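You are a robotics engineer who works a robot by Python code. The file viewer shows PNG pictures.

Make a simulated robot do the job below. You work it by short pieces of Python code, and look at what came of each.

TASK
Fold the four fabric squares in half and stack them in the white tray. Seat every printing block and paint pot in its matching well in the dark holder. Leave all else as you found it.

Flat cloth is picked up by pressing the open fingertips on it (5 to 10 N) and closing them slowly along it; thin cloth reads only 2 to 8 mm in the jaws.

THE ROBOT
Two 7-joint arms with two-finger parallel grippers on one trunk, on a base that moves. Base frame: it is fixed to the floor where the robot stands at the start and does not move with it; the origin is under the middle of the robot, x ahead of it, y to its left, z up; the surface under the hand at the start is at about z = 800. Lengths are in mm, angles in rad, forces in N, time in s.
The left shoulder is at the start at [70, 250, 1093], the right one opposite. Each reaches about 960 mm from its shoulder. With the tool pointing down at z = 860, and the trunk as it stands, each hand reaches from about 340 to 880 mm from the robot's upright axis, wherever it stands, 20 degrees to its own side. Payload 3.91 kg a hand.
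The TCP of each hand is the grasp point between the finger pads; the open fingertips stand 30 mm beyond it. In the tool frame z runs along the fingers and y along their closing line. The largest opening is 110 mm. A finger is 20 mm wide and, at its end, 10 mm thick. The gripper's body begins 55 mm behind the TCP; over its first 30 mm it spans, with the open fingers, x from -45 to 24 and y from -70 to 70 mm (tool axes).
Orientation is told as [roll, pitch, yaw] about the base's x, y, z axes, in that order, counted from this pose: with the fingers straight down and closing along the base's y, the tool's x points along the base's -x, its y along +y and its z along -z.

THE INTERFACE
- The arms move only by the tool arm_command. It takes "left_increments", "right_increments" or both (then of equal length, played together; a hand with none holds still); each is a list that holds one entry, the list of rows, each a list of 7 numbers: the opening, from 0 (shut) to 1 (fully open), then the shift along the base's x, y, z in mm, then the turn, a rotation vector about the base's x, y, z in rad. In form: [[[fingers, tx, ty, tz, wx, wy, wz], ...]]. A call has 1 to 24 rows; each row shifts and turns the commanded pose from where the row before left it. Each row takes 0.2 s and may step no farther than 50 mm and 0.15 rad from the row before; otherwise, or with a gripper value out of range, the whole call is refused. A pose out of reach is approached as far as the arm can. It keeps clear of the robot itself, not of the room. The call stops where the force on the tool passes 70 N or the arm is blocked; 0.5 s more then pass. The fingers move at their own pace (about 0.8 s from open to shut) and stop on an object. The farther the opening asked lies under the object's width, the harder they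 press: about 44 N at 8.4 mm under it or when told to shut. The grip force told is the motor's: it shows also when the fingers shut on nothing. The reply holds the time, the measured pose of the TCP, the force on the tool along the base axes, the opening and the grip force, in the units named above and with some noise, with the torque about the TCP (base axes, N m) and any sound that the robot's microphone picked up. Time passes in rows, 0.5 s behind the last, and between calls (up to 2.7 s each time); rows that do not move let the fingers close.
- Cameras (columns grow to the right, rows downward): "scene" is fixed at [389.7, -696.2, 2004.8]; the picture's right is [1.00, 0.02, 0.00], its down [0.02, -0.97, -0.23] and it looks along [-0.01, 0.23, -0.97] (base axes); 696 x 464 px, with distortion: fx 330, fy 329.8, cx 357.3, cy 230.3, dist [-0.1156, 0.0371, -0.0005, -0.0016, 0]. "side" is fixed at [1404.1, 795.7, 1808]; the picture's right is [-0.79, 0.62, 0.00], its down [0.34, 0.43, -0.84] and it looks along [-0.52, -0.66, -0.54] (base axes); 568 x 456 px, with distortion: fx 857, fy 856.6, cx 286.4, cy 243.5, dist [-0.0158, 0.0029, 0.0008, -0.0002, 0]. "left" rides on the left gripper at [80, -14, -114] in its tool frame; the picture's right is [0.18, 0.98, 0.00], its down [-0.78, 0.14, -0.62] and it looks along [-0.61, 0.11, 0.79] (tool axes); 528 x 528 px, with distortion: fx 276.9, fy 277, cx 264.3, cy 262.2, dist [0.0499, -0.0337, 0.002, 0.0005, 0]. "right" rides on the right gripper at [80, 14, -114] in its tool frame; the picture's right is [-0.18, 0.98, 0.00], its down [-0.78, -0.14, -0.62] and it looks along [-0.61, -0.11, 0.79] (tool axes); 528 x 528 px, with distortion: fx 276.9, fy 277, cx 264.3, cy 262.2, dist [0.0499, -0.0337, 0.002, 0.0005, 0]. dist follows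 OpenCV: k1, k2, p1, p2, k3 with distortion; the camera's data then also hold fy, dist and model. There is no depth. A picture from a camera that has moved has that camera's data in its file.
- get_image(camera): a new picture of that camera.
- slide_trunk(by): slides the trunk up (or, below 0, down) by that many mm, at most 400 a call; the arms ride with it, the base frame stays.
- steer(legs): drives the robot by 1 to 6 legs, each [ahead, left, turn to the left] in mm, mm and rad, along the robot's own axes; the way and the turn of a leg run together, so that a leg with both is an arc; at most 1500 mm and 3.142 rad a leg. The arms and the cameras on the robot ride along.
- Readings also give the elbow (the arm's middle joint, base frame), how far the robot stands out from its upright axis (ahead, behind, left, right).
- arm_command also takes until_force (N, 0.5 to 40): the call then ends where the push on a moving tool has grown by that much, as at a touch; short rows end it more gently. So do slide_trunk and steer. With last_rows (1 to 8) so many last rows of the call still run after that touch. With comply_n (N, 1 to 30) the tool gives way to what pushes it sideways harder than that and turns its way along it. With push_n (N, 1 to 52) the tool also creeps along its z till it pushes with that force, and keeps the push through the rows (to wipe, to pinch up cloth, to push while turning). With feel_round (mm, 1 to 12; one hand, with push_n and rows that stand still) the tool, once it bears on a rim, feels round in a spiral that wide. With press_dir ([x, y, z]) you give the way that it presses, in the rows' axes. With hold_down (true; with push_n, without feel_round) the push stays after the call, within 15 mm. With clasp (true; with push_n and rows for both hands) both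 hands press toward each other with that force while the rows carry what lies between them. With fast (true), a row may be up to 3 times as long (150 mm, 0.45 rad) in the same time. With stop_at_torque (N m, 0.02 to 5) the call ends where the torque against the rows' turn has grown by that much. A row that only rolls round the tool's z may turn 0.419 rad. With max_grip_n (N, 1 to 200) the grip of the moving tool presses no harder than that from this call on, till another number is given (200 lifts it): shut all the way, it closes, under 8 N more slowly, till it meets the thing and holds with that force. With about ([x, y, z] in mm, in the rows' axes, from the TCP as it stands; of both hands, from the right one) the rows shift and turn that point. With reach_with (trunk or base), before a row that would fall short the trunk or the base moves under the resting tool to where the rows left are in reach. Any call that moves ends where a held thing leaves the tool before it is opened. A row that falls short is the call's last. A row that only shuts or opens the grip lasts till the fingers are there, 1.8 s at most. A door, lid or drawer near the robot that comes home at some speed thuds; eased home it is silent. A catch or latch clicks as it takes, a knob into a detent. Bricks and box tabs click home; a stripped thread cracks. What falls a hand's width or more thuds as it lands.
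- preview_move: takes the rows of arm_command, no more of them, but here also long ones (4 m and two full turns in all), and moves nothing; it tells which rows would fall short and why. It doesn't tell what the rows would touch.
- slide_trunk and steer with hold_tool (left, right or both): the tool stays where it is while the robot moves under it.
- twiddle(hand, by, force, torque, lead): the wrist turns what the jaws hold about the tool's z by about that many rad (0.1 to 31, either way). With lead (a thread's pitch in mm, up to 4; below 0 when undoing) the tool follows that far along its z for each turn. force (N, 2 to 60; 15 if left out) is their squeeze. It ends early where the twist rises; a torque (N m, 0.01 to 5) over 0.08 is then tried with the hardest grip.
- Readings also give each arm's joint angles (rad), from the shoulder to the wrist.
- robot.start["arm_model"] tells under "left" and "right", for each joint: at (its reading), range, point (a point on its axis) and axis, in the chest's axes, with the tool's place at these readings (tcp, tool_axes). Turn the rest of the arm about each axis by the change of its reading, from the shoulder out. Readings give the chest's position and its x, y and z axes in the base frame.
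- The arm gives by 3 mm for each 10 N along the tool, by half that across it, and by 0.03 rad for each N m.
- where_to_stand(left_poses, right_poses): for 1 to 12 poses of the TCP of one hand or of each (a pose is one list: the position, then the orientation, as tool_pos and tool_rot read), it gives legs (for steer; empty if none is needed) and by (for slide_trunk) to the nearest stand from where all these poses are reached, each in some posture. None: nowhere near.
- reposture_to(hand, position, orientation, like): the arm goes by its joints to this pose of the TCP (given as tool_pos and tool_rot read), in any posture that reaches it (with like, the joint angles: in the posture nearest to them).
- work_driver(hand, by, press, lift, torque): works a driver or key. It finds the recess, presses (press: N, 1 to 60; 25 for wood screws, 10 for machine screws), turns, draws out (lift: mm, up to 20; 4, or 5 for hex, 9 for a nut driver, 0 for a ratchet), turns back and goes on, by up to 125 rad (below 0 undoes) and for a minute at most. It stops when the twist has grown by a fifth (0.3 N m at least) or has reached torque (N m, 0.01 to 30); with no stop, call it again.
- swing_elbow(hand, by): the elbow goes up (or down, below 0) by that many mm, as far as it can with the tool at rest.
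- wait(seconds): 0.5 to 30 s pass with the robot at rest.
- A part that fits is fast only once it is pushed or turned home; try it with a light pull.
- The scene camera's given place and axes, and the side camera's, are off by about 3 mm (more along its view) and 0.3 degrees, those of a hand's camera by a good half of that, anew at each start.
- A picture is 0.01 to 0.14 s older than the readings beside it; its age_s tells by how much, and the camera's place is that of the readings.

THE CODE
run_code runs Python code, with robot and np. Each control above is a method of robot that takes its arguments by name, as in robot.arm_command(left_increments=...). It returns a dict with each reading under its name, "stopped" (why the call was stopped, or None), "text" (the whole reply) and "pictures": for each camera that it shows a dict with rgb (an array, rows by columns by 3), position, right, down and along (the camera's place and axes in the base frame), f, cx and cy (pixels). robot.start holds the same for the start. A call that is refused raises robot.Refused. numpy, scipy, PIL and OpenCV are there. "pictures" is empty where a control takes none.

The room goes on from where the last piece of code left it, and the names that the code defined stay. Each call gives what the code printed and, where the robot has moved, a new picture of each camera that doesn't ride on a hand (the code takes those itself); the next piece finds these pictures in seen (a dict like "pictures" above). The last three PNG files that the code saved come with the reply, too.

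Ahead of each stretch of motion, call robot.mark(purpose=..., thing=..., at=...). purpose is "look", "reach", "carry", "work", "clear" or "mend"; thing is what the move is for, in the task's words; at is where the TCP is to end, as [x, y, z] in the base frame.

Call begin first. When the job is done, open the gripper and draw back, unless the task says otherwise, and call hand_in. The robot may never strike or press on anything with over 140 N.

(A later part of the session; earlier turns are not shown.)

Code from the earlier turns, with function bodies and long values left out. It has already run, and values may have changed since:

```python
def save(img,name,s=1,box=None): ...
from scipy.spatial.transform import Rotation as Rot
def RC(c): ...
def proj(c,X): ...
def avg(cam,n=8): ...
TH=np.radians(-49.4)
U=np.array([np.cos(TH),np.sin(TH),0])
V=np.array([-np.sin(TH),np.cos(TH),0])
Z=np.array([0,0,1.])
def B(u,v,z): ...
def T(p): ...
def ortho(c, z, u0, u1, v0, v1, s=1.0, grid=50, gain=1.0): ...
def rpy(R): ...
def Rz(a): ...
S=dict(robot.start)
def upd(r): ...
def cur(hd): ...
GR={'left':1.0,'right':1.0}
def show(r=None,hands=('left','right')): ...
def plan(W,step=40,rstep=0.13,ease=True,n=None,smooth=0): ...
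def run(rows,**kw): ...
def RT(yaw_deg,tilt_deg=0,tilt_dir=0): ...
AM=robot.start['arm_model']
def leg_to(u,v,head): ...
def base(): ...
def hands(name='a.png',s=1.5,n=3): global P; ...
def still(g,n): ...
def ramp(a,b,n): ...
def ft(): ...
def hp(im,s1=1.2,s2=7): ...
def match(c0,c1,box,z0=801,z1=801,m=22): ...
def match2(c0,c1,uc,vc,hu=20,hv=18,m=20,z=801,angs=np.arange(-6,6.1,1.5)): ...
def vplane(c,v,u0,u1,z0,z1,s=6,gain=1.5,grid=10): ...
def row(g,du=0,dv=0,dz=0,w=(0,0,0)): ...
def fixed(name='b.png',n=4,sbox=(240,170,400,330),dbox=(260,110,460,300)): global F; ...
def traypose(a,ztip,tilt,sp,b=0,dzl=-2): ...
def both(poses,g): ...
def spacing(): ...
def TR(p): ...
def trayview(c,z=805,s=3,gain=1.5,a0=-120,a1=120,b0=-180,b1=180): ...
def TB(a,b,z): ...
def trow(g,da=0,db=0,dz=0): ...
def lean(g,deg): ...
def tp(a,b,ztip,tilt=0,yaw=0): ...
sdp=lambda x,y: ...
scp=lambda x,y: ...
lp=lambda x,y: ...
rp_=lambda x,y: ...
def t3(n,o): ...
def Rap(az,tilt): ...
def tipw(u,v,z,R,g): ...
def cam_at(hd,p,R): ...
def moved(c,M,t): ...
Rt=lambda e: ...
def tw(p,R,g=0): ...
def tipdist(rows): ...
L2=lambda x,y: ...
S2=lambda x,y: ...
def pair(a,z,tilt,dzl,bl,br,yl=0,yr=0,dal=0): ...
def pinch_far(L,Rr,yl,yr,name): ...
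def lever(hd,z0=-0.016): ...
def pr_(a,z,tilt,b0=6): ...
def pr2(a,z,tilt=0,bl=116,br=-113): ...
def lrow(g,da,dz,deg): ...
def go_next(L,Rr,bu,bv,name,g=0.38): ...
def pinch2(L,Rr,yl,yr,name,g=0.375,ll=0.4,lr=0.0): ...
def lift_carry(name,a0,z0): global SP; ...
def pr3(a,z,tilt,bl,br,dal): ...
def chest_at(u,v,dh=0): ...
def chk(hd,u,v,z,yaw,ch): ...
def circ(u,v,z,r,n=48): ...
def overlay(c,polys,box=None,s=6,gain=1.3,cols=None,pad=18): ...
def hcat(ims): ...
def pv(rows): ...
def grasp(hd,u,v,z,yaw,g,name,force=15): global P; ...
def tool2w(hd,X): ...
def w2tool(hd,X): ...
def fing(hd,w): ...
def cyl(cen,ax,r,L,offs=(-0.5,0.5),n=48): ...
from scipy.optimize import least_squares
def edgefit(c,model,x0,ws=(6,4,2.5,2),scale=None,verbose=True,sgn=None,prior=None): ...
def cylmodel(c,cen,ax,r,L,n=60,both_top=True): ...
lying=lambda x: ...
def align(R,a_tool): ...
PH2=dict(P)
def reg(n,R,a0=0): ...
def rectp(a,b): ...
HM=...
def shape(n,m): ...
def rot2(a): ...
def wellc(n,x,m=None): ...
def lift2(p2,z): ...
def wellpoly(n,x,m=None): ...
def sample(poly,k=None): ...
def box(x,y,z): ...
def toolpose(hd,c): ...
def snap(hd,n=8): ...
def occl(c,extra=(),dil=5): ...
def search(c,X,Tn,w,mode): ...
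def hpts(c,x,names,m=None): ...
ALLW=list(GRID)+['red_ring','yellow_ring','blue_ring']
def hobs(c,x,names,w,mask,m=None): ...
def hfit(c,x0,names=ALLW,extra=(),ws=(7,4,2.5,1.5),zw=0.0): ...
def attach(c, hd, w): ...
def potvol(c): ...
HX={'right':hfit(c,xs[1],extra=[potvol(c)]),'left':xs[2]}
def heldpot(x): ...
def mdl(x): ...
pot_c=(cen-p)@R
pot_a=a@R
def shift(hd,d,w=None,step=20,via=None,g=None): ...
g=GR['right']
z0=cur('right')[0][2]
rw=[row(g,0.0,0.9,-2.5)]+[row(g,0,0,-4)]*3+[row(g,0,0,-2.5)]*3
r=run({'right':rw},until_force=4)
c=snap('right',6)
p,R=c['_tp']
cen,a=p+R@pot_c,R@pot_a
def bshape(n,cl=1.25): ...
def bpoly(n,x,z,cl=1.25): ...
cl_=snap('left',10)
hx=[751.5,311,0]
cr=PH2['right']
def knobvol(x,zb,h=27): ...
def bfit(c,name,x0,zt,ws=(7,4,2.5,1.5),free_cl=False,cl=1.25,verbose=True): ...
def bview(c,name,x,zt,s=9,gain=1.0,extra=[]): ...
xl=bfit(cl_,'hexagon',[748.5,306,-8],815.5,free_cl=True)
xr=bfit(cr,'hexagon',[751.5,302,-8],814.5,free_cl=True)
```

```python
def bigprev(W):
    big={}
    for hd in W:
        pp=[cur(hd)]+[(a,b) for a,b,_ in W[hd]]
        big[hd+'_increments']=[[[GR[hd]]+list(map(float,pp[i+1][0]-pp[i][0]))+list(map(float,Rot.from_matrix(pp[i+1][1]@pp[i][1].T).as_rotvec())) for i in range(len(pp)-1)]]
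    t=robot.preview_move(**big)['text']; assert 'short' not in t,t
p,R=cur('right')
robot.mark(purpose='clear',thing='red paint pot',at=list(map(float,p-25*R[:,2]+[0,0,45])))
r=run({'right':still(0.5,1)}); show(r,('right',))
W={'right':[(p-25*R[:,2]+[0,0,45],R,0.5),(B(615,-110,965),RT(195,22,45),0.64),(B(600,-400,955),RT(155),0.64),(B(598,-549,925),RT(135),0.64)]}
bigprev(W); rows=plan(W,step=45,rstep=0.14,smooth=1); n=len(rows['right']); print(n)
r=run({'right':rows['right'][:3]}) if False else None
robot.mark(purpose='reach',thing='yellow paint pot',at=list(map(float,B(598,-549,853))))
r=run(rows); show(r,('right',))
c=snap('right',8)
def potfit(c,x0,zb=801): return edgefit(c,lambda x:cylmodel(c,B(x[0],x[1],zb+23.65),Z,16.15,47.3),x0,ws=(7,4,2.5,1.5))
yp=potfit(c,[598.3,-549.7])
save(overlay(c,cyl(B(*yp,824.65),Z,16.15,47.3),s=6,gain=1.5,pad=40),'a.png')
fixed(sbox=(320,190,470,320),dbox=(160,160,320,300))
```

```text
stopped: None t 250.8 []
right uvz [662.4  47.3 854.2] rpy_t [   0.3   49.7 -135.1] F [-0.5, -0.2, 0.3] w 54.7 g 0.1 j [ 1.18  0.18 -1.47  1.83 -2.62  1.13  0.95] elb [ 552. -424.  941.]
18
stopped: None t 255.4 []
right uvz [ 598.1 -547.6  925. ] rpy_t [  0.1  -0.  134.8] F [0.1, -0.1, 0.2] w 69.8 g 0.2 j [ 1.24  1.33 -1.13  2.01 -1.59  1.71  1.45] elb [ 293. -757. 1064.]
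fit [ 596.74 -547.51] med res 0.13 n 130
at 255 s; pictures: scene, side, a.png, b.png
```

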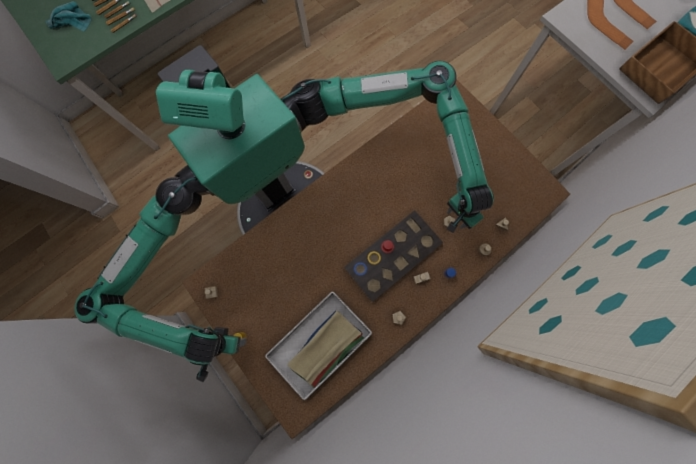

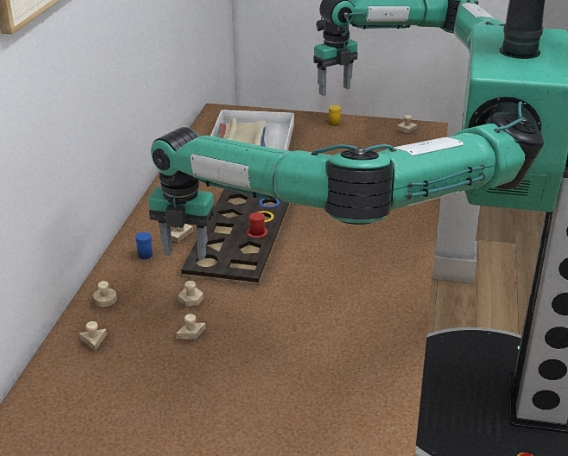

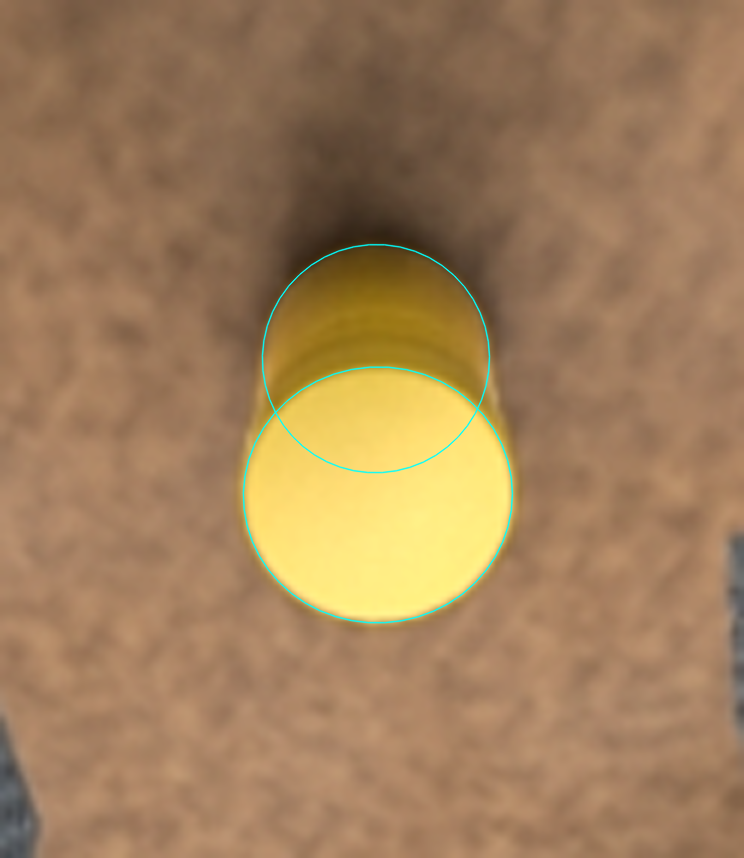

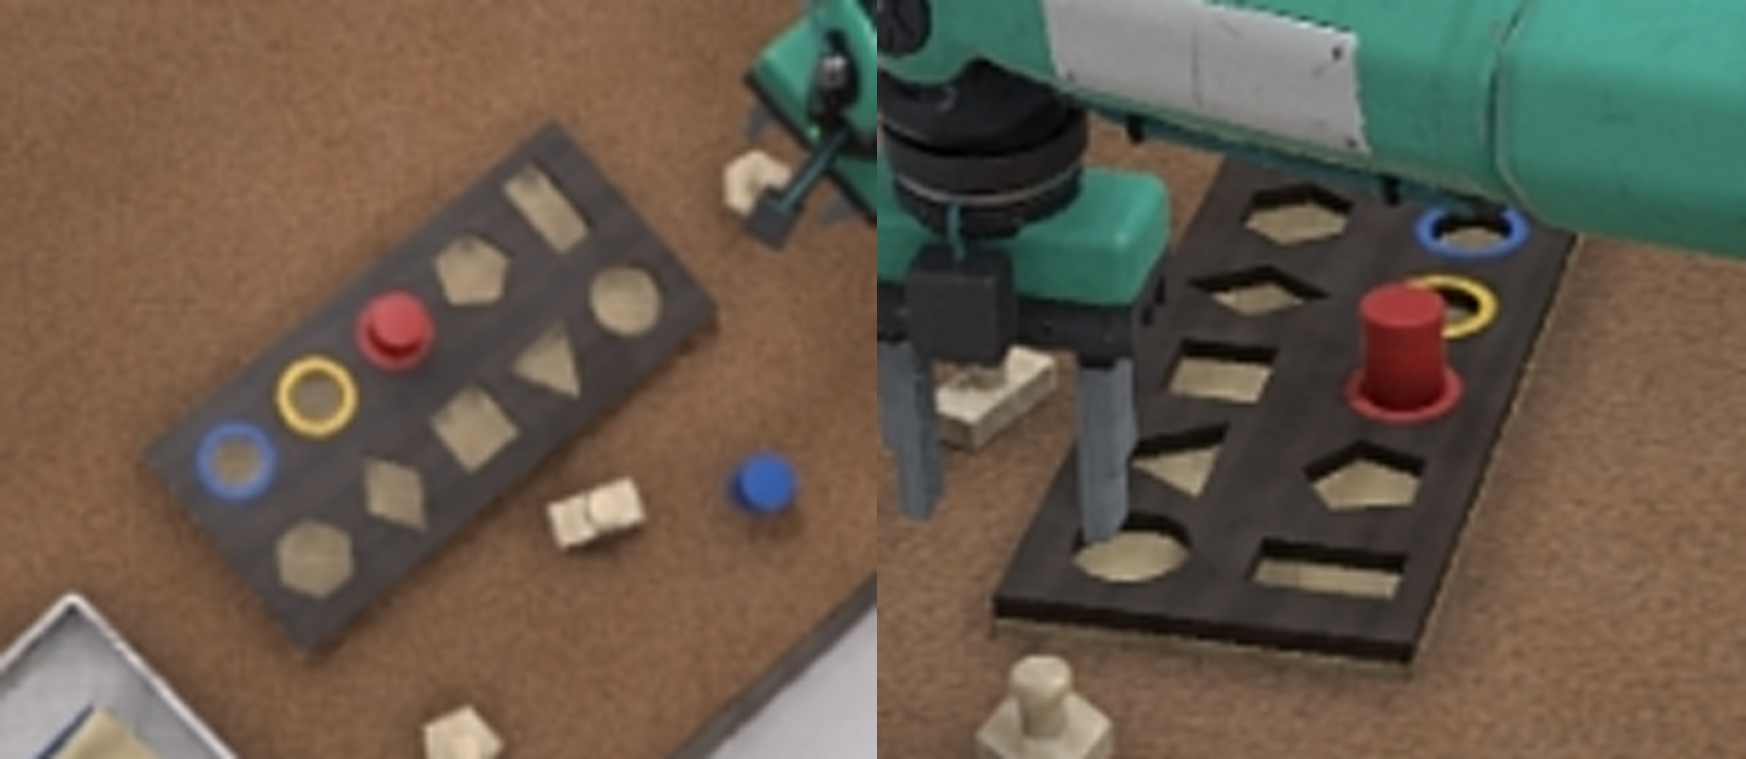

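```python
def descend(hd,u,v,z,yaw,name,step=18):
    p,R=cur(hd); tgt=B(u,v,z); g=GR[hd]
    rows=plan({hd:[(tgt+[0,0,0.6*(p[2]-z)],RT(yaw),g),(tgt,RT(yaw),g)]},step=step); pv(rows)
    robot.mark(purpose='reach',thing=name,at=list(map(float,tgt)))
    r=run(rows); assert not r['stopped'],r['stopped']; show(r,(hd,))
    return snap(hd,6)
def close(hd,wid,force=16):
    g1=(wid-5)/110; g0=GR[hd]; gm=(wid+7)/110
    rw=(ramp(g0,gm,2) if g0>gm+0.03 else [])+ramp(min(gm,g0),g1,3)
    r=run({hd:rw},max_grip_n=force); show(r,(hd,)); assert abs(S[hd+'_width']-wid)<3.5 and S[hd+'_finger_force']>5
c=descend('right',yp[0],yp[1],853,135,'yellow paint pot')
y2=potfit(c,yp); save(overlay(c,cyl(B(*y2,824.65),Z,16.15,47.3),s=6,gain=1.5,pad=50),'a.png')
assert np.linalg.norm(y2-T(cur('right')[0])[:2])<3
close('right',32)
c=snap('right',8); y3=potfit(c,y2); save(overlay(c,cyl(B(*y3,824.65),Z,16.15,47.3),s=6,gain=1.5,pad=50),'b.png')
```

```text
stopped: None t 257.1 []
right uvz [ 596.7 -548.   853.2] rpy_t [  0.1   0.  134.9] F [0.2, 0.4, 0.3] w 69.8 g 0.1 j [ 1.12  1.33 -1.18  2.01 -1.69  1.56  1.44] elb [ 288. -757. 1050.]
fit [ 596.4  -547.18] med res 0.24 n 130
stopped: None t 260.7 []
right uvz [ 596.6 -547.4  853.2] rpy_t [  0.1   0.1 135.3] F [0.0, 0.2, 0.4] w 31.7 g 13.1 j [ 1.18  1.34 -1.25  2.01 -1.68  1.55  1.44] elb [ 288. -757. 1054.]
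fit [ 596.37 -546.5 ] med res 0.23 n 130
at 261 s; pictures: scene, side, a.png, b.png
```

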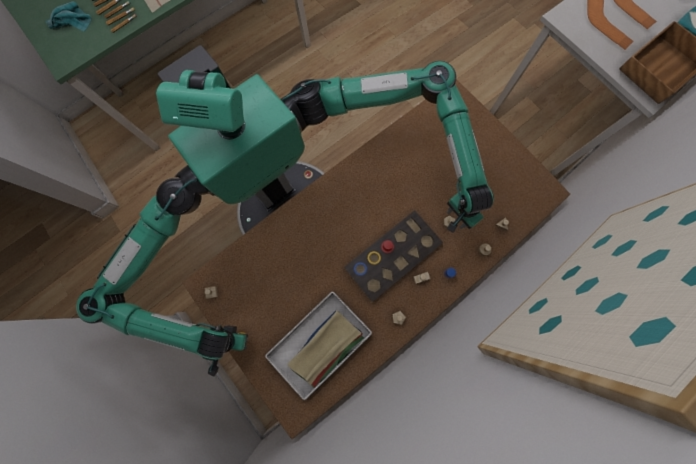

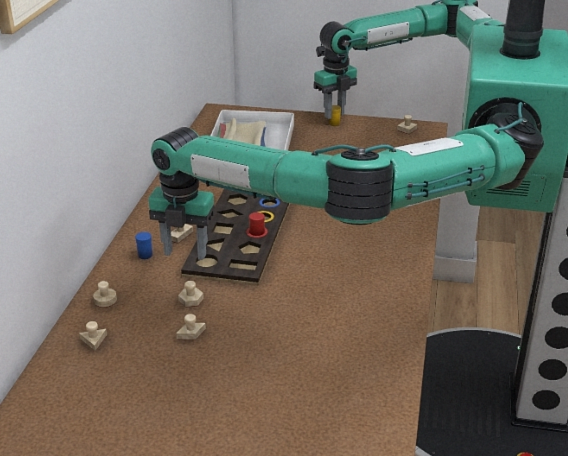

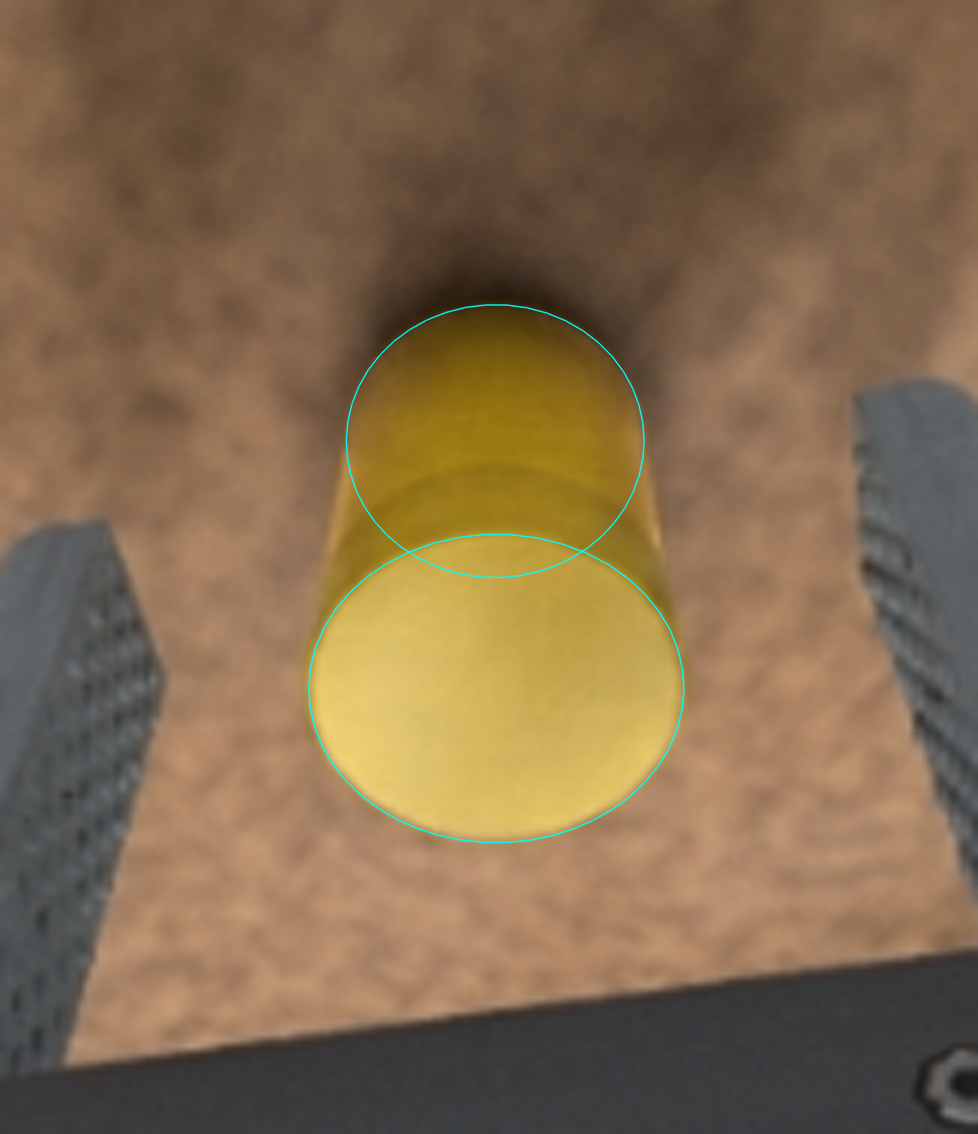

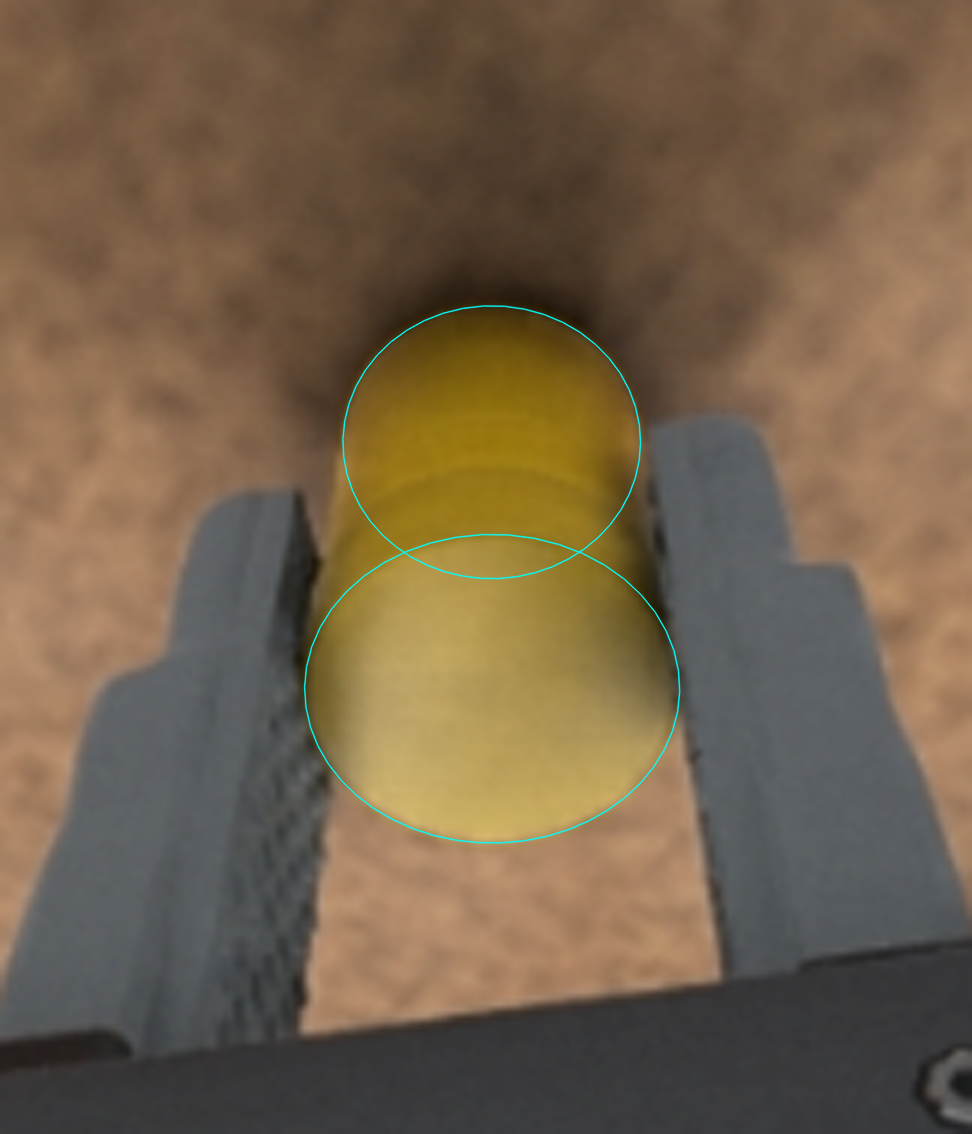

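```python
def incam(c,X): return (np.array(X)-c['position'])@RC(c).T
def fromcam(c,x): return c['position']+np.array(x)@RC(c)
HELD={}
def carry(hd,name,label,bottom,dyaw,zc=872,hover=6.0,step=45,via=None,yaw_block=None):
    """bottom: world point of the held thing's base centre"""
    p,R=cur(hd); M=Rz(np.radians(dyaw)); R2=M@R; off=bottom-p
    wc=wellc(name,HX[hd]); fin=B(wc[0],wc[1],HX[hd][3]+hover)-M@off; g=GR[hd]
    zt=zc-off[2]; d=fin-p; d[2]=0; L=np.linalg.norm(d); e=d/L
    k0=min(35,0.2*L)/L; k1=1-min(30,0.2*L)/L
    def at(k,z): q=p+d*k; q[2]=z; return q
    W=[(at(0.0,p[2]+0.45*(zt-p[2])),R,g),(at(k0,zt),Rz(np.radians(dyaw*0.12))@R,g)]
    if via is not None: W.append((B(via[0],via[1],zt),Rz(np.radians(dyaw*0.5))@R,g))
    W+=[(at(k1,zt),Rz(np.radians(dyaw*0.92))@R,g),(at(1,fin[2]+0.55*(zt-fin[2])),R2,g),(fin,R2,g)]
    bigprev({hd:W}); rows=plan({hd:W},step=step,rstep=0.14,smooth=0)
    robot.mark(purpose='carry',thing=label,at=list(map(float,fin-[0,0,16])))
    r=run(rows); show(r,(hd,)); assert not r['stopped'],r['stopped']
    return snap(hd,10)
bot=B(*y3,801); bc=incam(c,bot)
c=carry('right','yellow','yellow paint pot',bot,-15,zc=864,via=(630,-250))
def seated_vols(hd):
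    out=[]
    for n in DONE:
        w=wellc(n,HX[hd]); z=HX[hd][3]
        out.append(np.vstack([circ(*w,z,17,16),circ(*w,z+38,17,16)]) if n in('red','yellow','blue') else np.vstack([bpoly(n,[*w,HX[hd][2]],z+4.5,0),bpoly(n,[*w,HX[hd][2]],z,0)]))
        if n not in('red','yellow','blue'): out.append(knobvol(w,z+4))
    return out
DONE=['red']
def potcheck(hd,name,c,bc):
    b=fromcam(c,bc); vol=np.vstack(cyl(b+23.65*Z,Z,17,49))
    HX[hd]=hfit(c,HX[hd],names=[n for n in ALLW if n not in DONE],extra=[vol]+seated_vols(hd),zw=1)
    t=T(b); x=edgefit(c,lambda x:cylmodel(c,B(x[0]+23.65*x[2],x[1]+23.65*x[3],t[2]+23.65),Z+x[2]*U+x[3]*V,16.15,47.3),[t[0],t[1],0,0],ws=(3,2,1.5),prior=[0,0,60,60])
    w=wellc(name,HX[hd]); print('kept',t.round(2),'well',w.round(2),'corr',(w-x[:2]).round(2),'gap',round(t[2]-HX[hd][3],1))
    save(hcat([overlay(c,cyl(B(x[0]+23.65*x[2],x[1]+23.65*x[3],t[2]+23.65),Z+x[2]*U+x[3]*V,16.15,47.3)+[wellpoly(n,HX[hd]) for n in(name,name+'_ring')],s=8,gain=1.3),overlay(c,[wellpoly(n,HX[hd]) for n in ALLW],s=1.8,gain=1.5,box=(0,0,528,400))]),'a.png')
    return w-x[:2],t[2]-HX[hd][3]
corr,gap=potcheck('right','yellow',c,bc)
```

```text
stopped: None t 264.7 []
right uvz [675.9  -5.4 875.1] rpy_t [ -0.1   0.  120.2] F [0.0, 0.1, -0.3] w 31.7 g 13.0 j [ 1.41  0.03 -1.42  1.43 -1.76  1.68  2.42] elb [ 579. -365. 1029.]
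holder [715.07  60.13  -0.02 817.69] res 0.21 n 162
fit [676.53  -4.2    0.    -0.  ] med res 0.2 n 130
kept [676.41  -3.99 822.96] well [677.11  -3.35] corr [0.58 0.85] gap 5.3
at 265 s; pictures: scene, side, a.png
```

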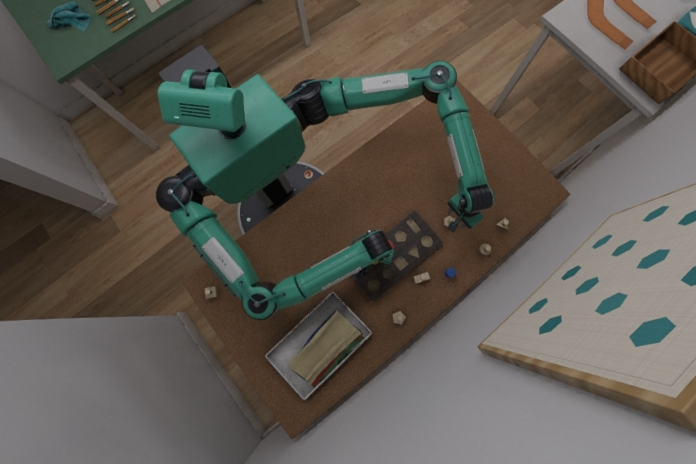

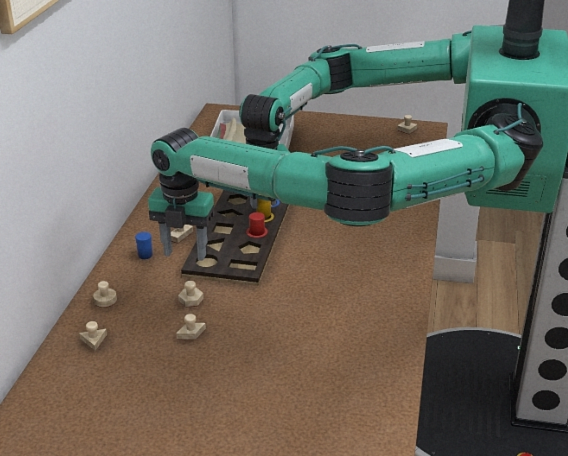

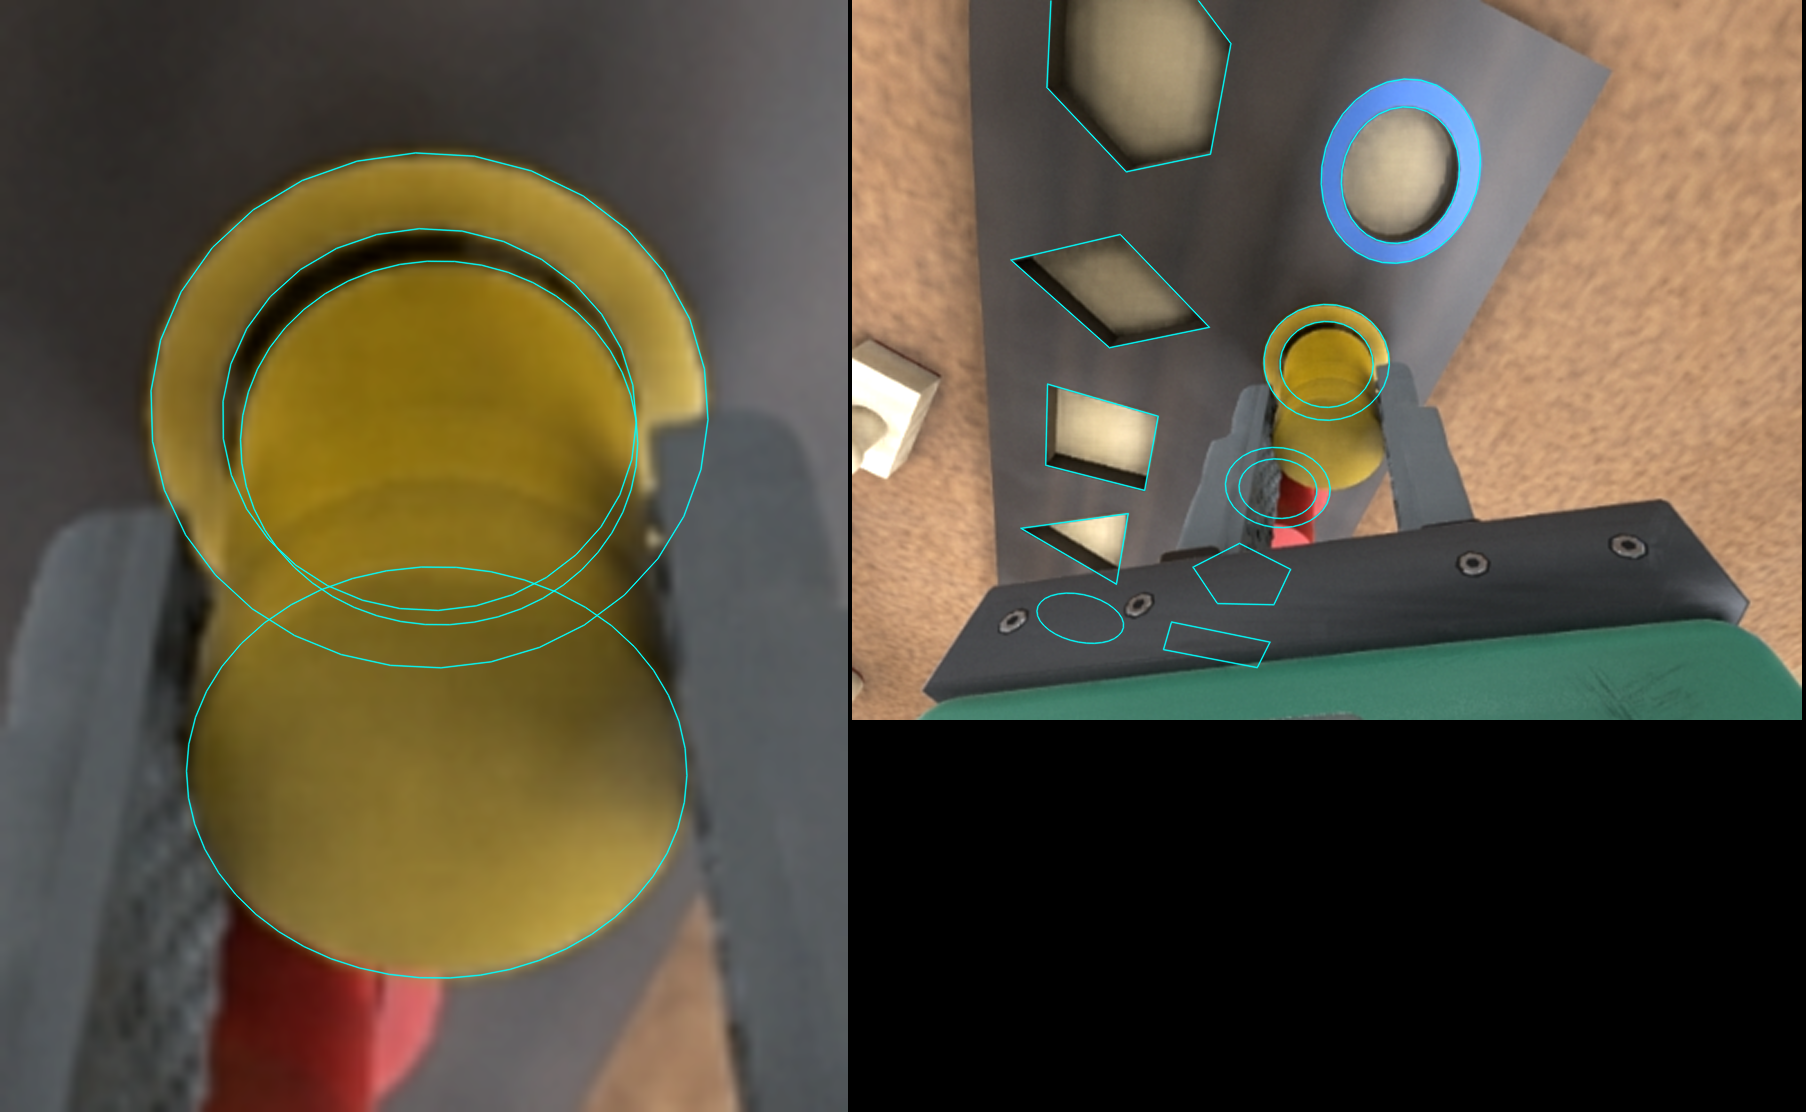

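```python
def insert(hd,corr,gap,dang=0,pivot=None,force=4):
    g=GR[hd]; z0=cur(hd)[0][2]; d=B(corr[0],corr[1],0)
    if pivot is not None:
        o=cur(hd)[0]-pivot; d=d+Rz(np.radians(dang))@o-o
    a=max(0.8,min(2.5,gap-3))
    rw=[[g,float(d[0]),float(d[1]),-a,0,0,float(np.radians(dang))]]+[row(g,0,0,-(gap-a+7.5)/3)]*3+[row(g,0,0,-2.5)]*3
    r=run({hd:rw},until_force=force); show(r,(hd,)); s=z0-cur(hd)[0][2]-gap; print('depth in well',round(s,1)); return s
dep=insert('right',corr,gap)
F={k:avg(k,12) for k in ['scene','side']}
save(hcat([ortho(F['scene'],815,350,460,-590,-480,6,25,1.8),ortho(F['side'],815,350,460,-600,-490,6,25,1.3)]),'b.png')
```

```text
stopped: stopped in row 7 (right hand): the force on the tool changed by as much as was asked; the commanded pose now lies on the row's line, as far along as the tool got t 266.6 []
right uvz [676.8  -4.5 860.6] rpy_t [ -0.1   0.  120.2] F [0.1, 0.0, 0.3] w 31.7 g 13.0 j [ 1.39  0.03 -1.44  1.42 -1.77  1.66  2.41] elb [ 578. -364. 1022.]
depth in well 9.2
at 267 s; pictures: scene, side, b.png
```

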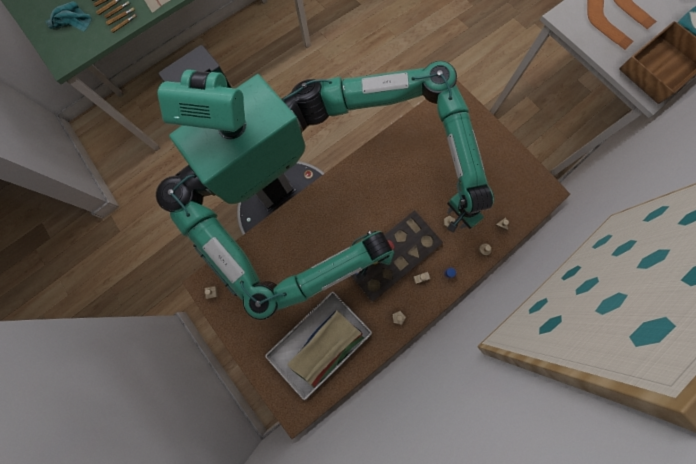

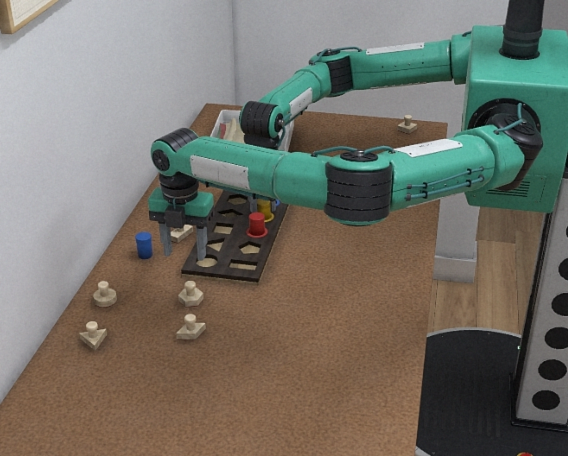

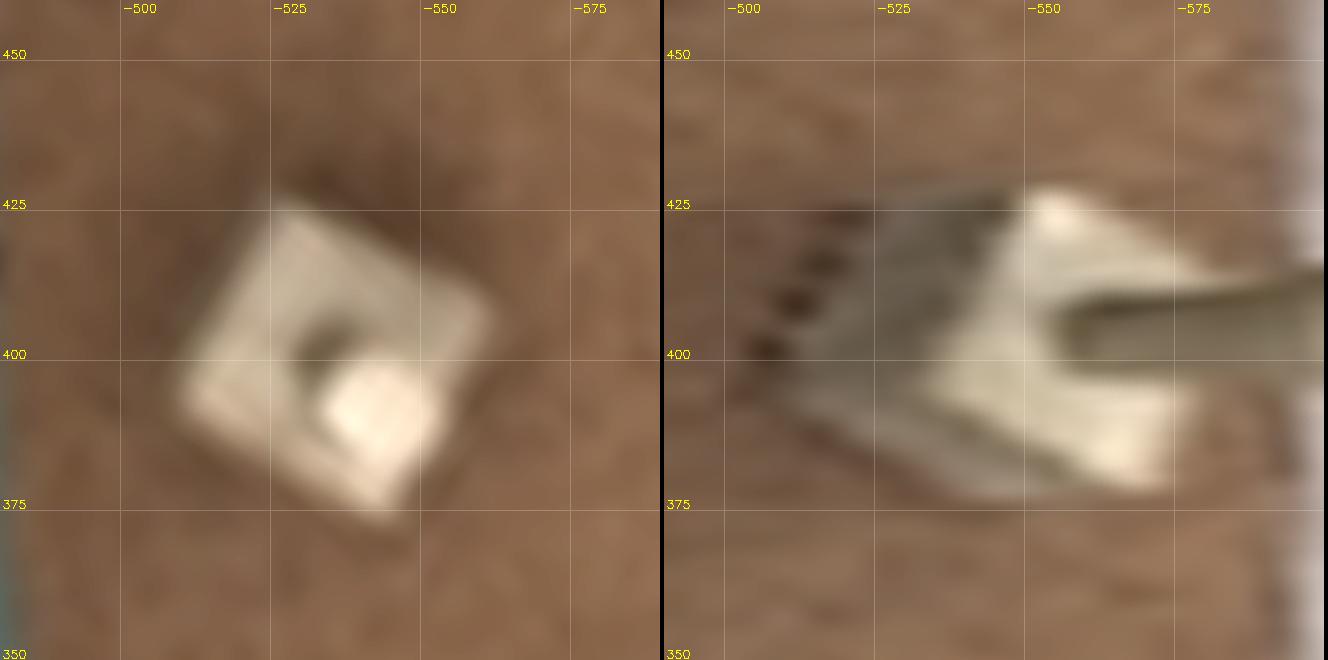

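```python
def release_to(hd,label,gopen,nlabel,u,v,yaw,g2,zh=915,zc=925,via=None,step=45,zg=848):
    p,R=cur(hd); y0=np.degrees(rpy(Rz(-TH)@R)[2]); dy=(yaw-y0+180)%360-180
    robot.mark(purpose='clear',thing=label,at=list(map(float,[p[0],p[1],zc])))
    tgt=B(u,v,zh); d=tgt-p; d[2]=0; L=np.linalg.norm(d)
    def at(k,z): q=p+d*k; q[2]=z; return q
    k0=min(35,0.25*L)/L
    W=[(at(0,p[2]+0.62*(zc-p[2])),R,gopen),(at(k0,zc),RT(y0+0.1*dy),gopen)]
    if via is not None: W.append((B(via[0],via[1],zc+3),RT(y0+0.5*dy),g2))
    W+=[(at(1-k0,zc),RT(y0+0.92*dy),g2),(tgt,RT(yaw),g2)]
    bigprev({hd:W})
    r=run({hd:still(gopen,1)}); assert not r['stopped']
    rows=plan({hd:W},step=step,rstep=0.14)
    robot.mark(purpose='reach',thing=nlabel,at=list(map(float,B(u,v,zg))))
    r=run(rows); show(r,(hd,)); assert not r['stopped'],r['stopped']
    return snap(hd,8)
DONE.append('yellow')
c=release_to('right','yellow paint pot',0.46,'square printing block',397,-545,103,0.5,zh=912,zc=925,zg=850)
xs_=bfit(c,'square',[397,-545,-27],815,ws=(10,7,4,2.5,1.5),cl=1.2)
save(bview(c,'square',xs_,815,gain=1.3),'a.png')
```

```text
Traceback (most recent call last):
  File "code116", line 18, in <module>
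    c=release_to('right','yellow paint pot',0.46,'square printing block',397,-545,103,0.5,zh=912,zc=925,zg=850)
  File "code116", line 11, in release_to
    bigprev({hd:W})
    ~~~~~~~^^^^^^^^
  File "code112", line 7, in bigprev
    t=robot.preview_move(**big)['text']; assert 'short' not in t,t
                                                ^^^^^^^^^^^^^^^^
AssertionError: right hand would fall short: row 3, 4 (row 3: joint 4 at its end (1 is at the shoulder); short by 86.0 mm and 0.035 rad; the last pose is in reach with the trunk moved by -50.0 mm; with reach_with the robot looks for a place from which the rows are in reach)
at 267 s; pictures: scene, side
```

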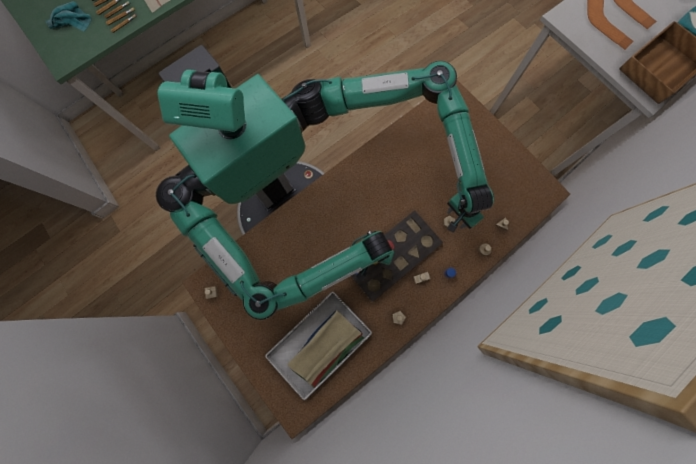

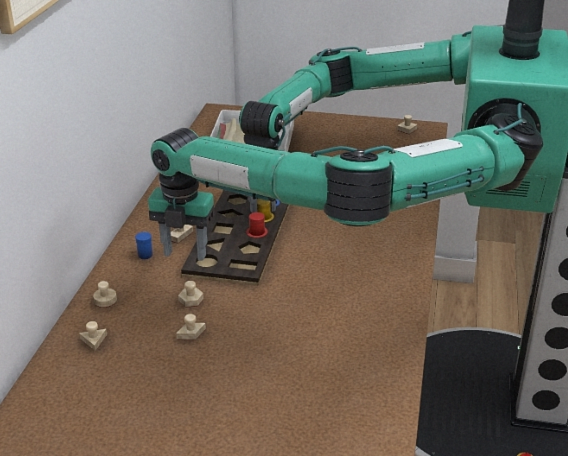

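```python
print(np.round(AM['right']['range'],2).tolist())
ch=chest_at(120,25)
for n,hd,u,v,yaw in [('sq','right',397,-545,103),('via','right',540,-330,110),('sqw','right',752,59,130),('pent','right',898,-73,120),('pentw','right',676,123,130),('rect','left',840,88,90),('blue','left',891,172,90),('circ','left',915,338,90),('tri','left',891,470,90),('bluew','left',673,-63,60),('hexw','left',749,-63,90)]:
    print(n,chk(hd,u,v,900,yaw,ch))
p,R=cur('right')
robot.mark(purpose='clear',thing='yellow paint pot',at=list(map(float,[p[0],p[1],920])))
r=run({'right':still(0.46,1)+plan({'right':[(np.r_[p[:2],920],R,0.46)]},step=30)['right'][:0]}); GR['right']=0.46
r=run(plan({'right':[(np.r_[p[:2],920],R,0.46)]},step=30)); show(r,('right',))
robot.mark(purpose='reach',thing='square printing block',at=list(map(float,B(397,-545,850))))
r=upd(robot.steer(legs=[leg_to(120,25,TH)],hold_tool='both')); show(r); print(base())
```

```text
[[-1.15, 2.97], [-0.4, 2.57], [-2.57, 2.57], [0.03, 2.51], [-2.86, 2.86], [-2.01, 2.01], [-3.0, 3.0]]
sq (array([ 1.49,  2.02, -1.53,  2.19, -1.56,  1.52,  1.51]), np.float64(0.0), array([  29., -587., 1107.]))
via (array([ 1.38,  1.35, -1.37,  2.25, -1.59,  1.61,  2.11]), np.float64(0.0), array([ 292., -605., 1077.]))
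sqw (array([ 1.45,  0.17, -1.4 ,  1.33, -1.72,  1.69,  2.02]), np.float64(0.0), array([ 582., -268., 1049.]))
pent (array([ 1.5 ,  0.17, -1.39,  0.79, -1.73,  1.64,  1.65]), np.float64(0.0), array([ 583., -268., 1068.]))
pentw (array([ 1.44,  0.08, -1.41,  1.48, -1.72,  1.71,  2.24]), np.float64(0.0), array([ 584., -233., 1043.]))
rect (array([ 1.75,  0.2 , -1.92,  1.09, -1.27,  1.39, -0.74]), np.float64(0.0), array([ 579.,  343., 1153.]))
blue (array([ 1.72,  0.25, -1.92,  0.9 , -1.27,  1.42, -0.97]), np.float64(0.0), array([ 577.,  363., 1140.]))
circ (array([ 1.7 ,  0.43, -1.93,  0.77, -1.27,  1.45, -1.27]), np.float64(0.0), array([ 558.,  429., 1130.]))
tri (array([ 1.71,  0.62, -1.95,  0.78, -1.28,  1.45, -1.45]), np.float64(0.0), array([ 524.,  496., 1130.]))
bluew (array([ 1.79,  0.06, -1.86,  1.49, -1.32,  1.33, -0.73]), np.float64(0.0), array([ 580.,  286., 1174.]))
hexw (array([ 1.77, -0.01, -1.89,  1.2 , -1.26,  1.35, -0.43]), np.float64(0.0), array([ 581.,  259., 1164.]))
stopped: None t 268.3 []
right uvz [677.1  -3.9 920.2] rpy_t [  0.    0.  120.2] F [0.0, 0.1, 0.2] w 50.7 g 0.1 j [ 1.47  0.02 -1.38  1.42 -1.71  1.74  2.42] elb [ 582. -361. 1054.]
stopped: None t 272.2 []
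left uvz [757.7 296.1 925.6] rpy_t [ 0.3  0.1 89.1] F [-0.3, -0.8, 1.1] w 55.9 g 0.1 j [ 1.9   0.76 -1.97  1.6  -1.34  1.39 -0.81] elb [ 479.  538. 1180.]
right uvz [677.   -5.5 920.2] rpy_t [  0.   -0.1 120. ] F [0.3, 0.1, 0.2] w 50.7 g 0.1 j [ 1.44  0.38 -1.35  1.72 -1.67  1.76  2.37] elb [ 562. -354. 1045.]
(array([118.7,  29.3]), -0.39)
at 272 s; pictures: scene, side
```

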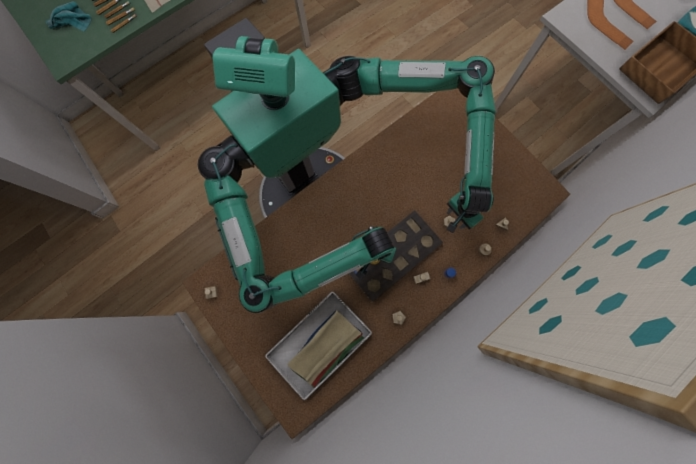

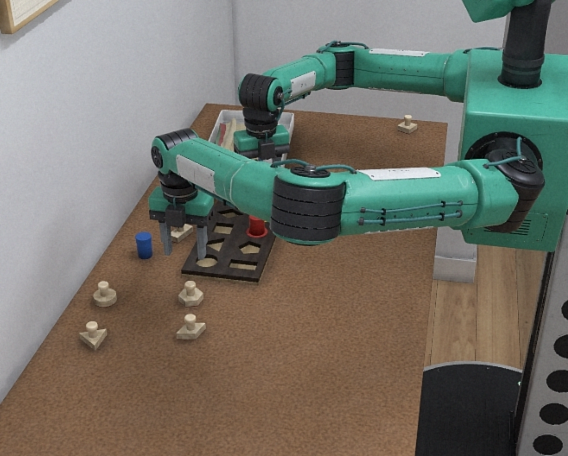

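```python
W={'right':[(B(625,-200,922),RT(115),0.5),(B(545,-380,922),RT(108),0.5),(B(397,-545,912),RT(103),0.5)]}
bigprev(W); rows=plan(W,step=45,smooth=1)
r=run(rows); show(r,('right',)); assert not r['stopped']
c=snap('right',8)
xs_=bfit(c,'square',[397,-545,-27],815,ws=(10,7,4,2.5,1.5),cl=1.2)
save(bview(c,'square',xs_,815,gain=1.3),'a.png')
```

```text
stopped: None t 276.4 []
right uvz [ 397.5 -544.6  911.7] rpy_t [  0.    0.  103.1] F [0.1, 0.0, 0.1] w 53.7 g 0.1 j [ 1.27  2.04 -1.35  2.21 -1.49  1.46  1.52] elb [  29. -587. 1144.]
square [ 397.95 -545.13  -27.99    1.19] res 0.18 n 37
at 276 s; pictures: scene, side, a.png
```

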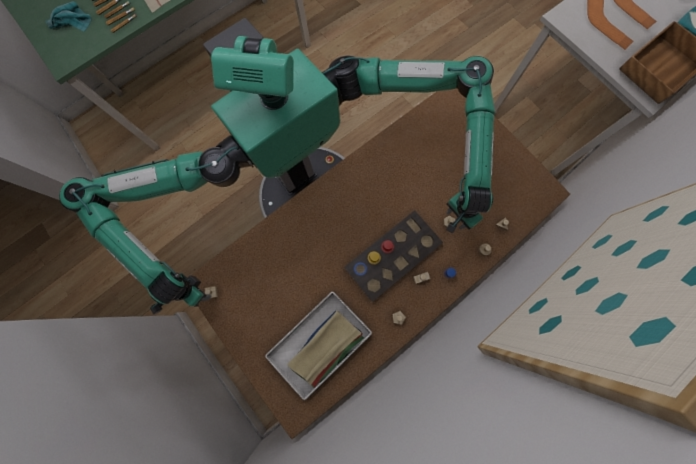

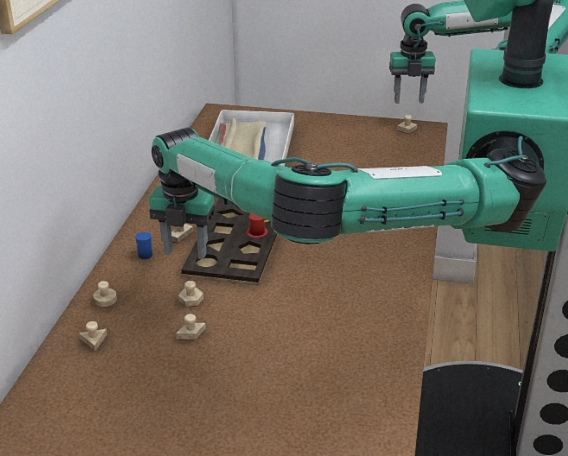

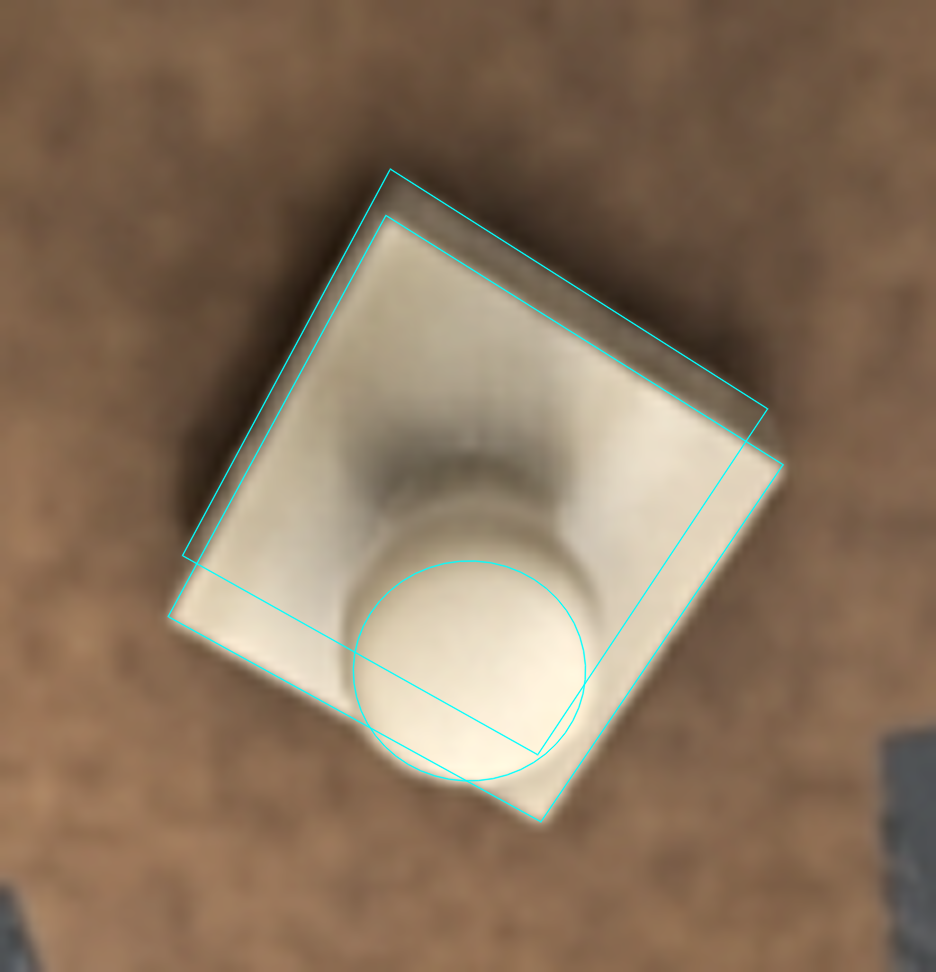

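```python
def close(hd,wid,force=16):
    g1=(wid-5.5)/110; gm=(wid+6)/110
    r=run({hd:still(gm,1)+still(g1,1)},max_grip_n=force); show(r,(hd,)); assert abs(S[hd+'_width']-wid)<3.5 and S[hd+'_finger_force']>5
ZT={'right':815,'left':815.5}; ZG={'right':850.5,'left':848.5}
def pickblock(hd,name,x,yaw):
    c=descend(hd,x[0],x[1],ZG[hd],yaw,name+' printing block',step=22)
    x2=bfit(c,name,x,ZT[hd],ws=(4,2.5,1.5),cl=1.2)
    im=bview(c,name,x2,ZT[hd],s=7,gain=1.2); save(im,'a.png')
    assert np.linalg.norm(x2[:2]-T(cur(hd)[0])[:2])<3.5
    close(hd,20,20)
    c=snap(hd,8); x3=bfit(c,name,x2,ZT[hd],ws=(4,2.5,1.5),cl=1.2)
    save(hcat([im,bview(c,name,x3,ZT[hd],s=7,gain=1.2)]),'a.png')
    HELD[hd]=dict(name=name,x=x3,bc=incam(c,B(x3[0],x3[1],ZT[hd]-14)),dc=(U*np.cos(np.radians(x3[2]))+V*np.sin(np.radians(x3[2])))@RC(c).T,nc=Z@RC(c).T)
    return x3
x3=pickblock('right','square',xs_,103)
```

```text
stopped: None t 277.8 []
right uvz [ 397.7 -545.1  850.7] rpy_t [  0.    0.  103.1] F [0.3, 0.2, 0.2] w 53.7 g 0.1 j [ 1.23  2.01 -1.5   2.2  -1.6   1.3   1.54] elb [  41. -593. 1142.]
square [ 397.54 -544.8   -27.63    1.19] res 0.21 n 36
stopped: None t 280.2 []
right uvz [ 397.6 -545.2  850.8] rpy_t [  0.1  -0.2 103.1] F [0.1, 0.3, 0.6] w 19.5 g 21.6 j [ 1.23  2.01 -1.5   2.2  -1.59  1.3   1.53] elb [  42. -593. 1142.]
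square [ 399.77 -546.15  -27.05    1.2 ] res 0.24 n 16
at 280 s; pictures: scene, side, a.png
```

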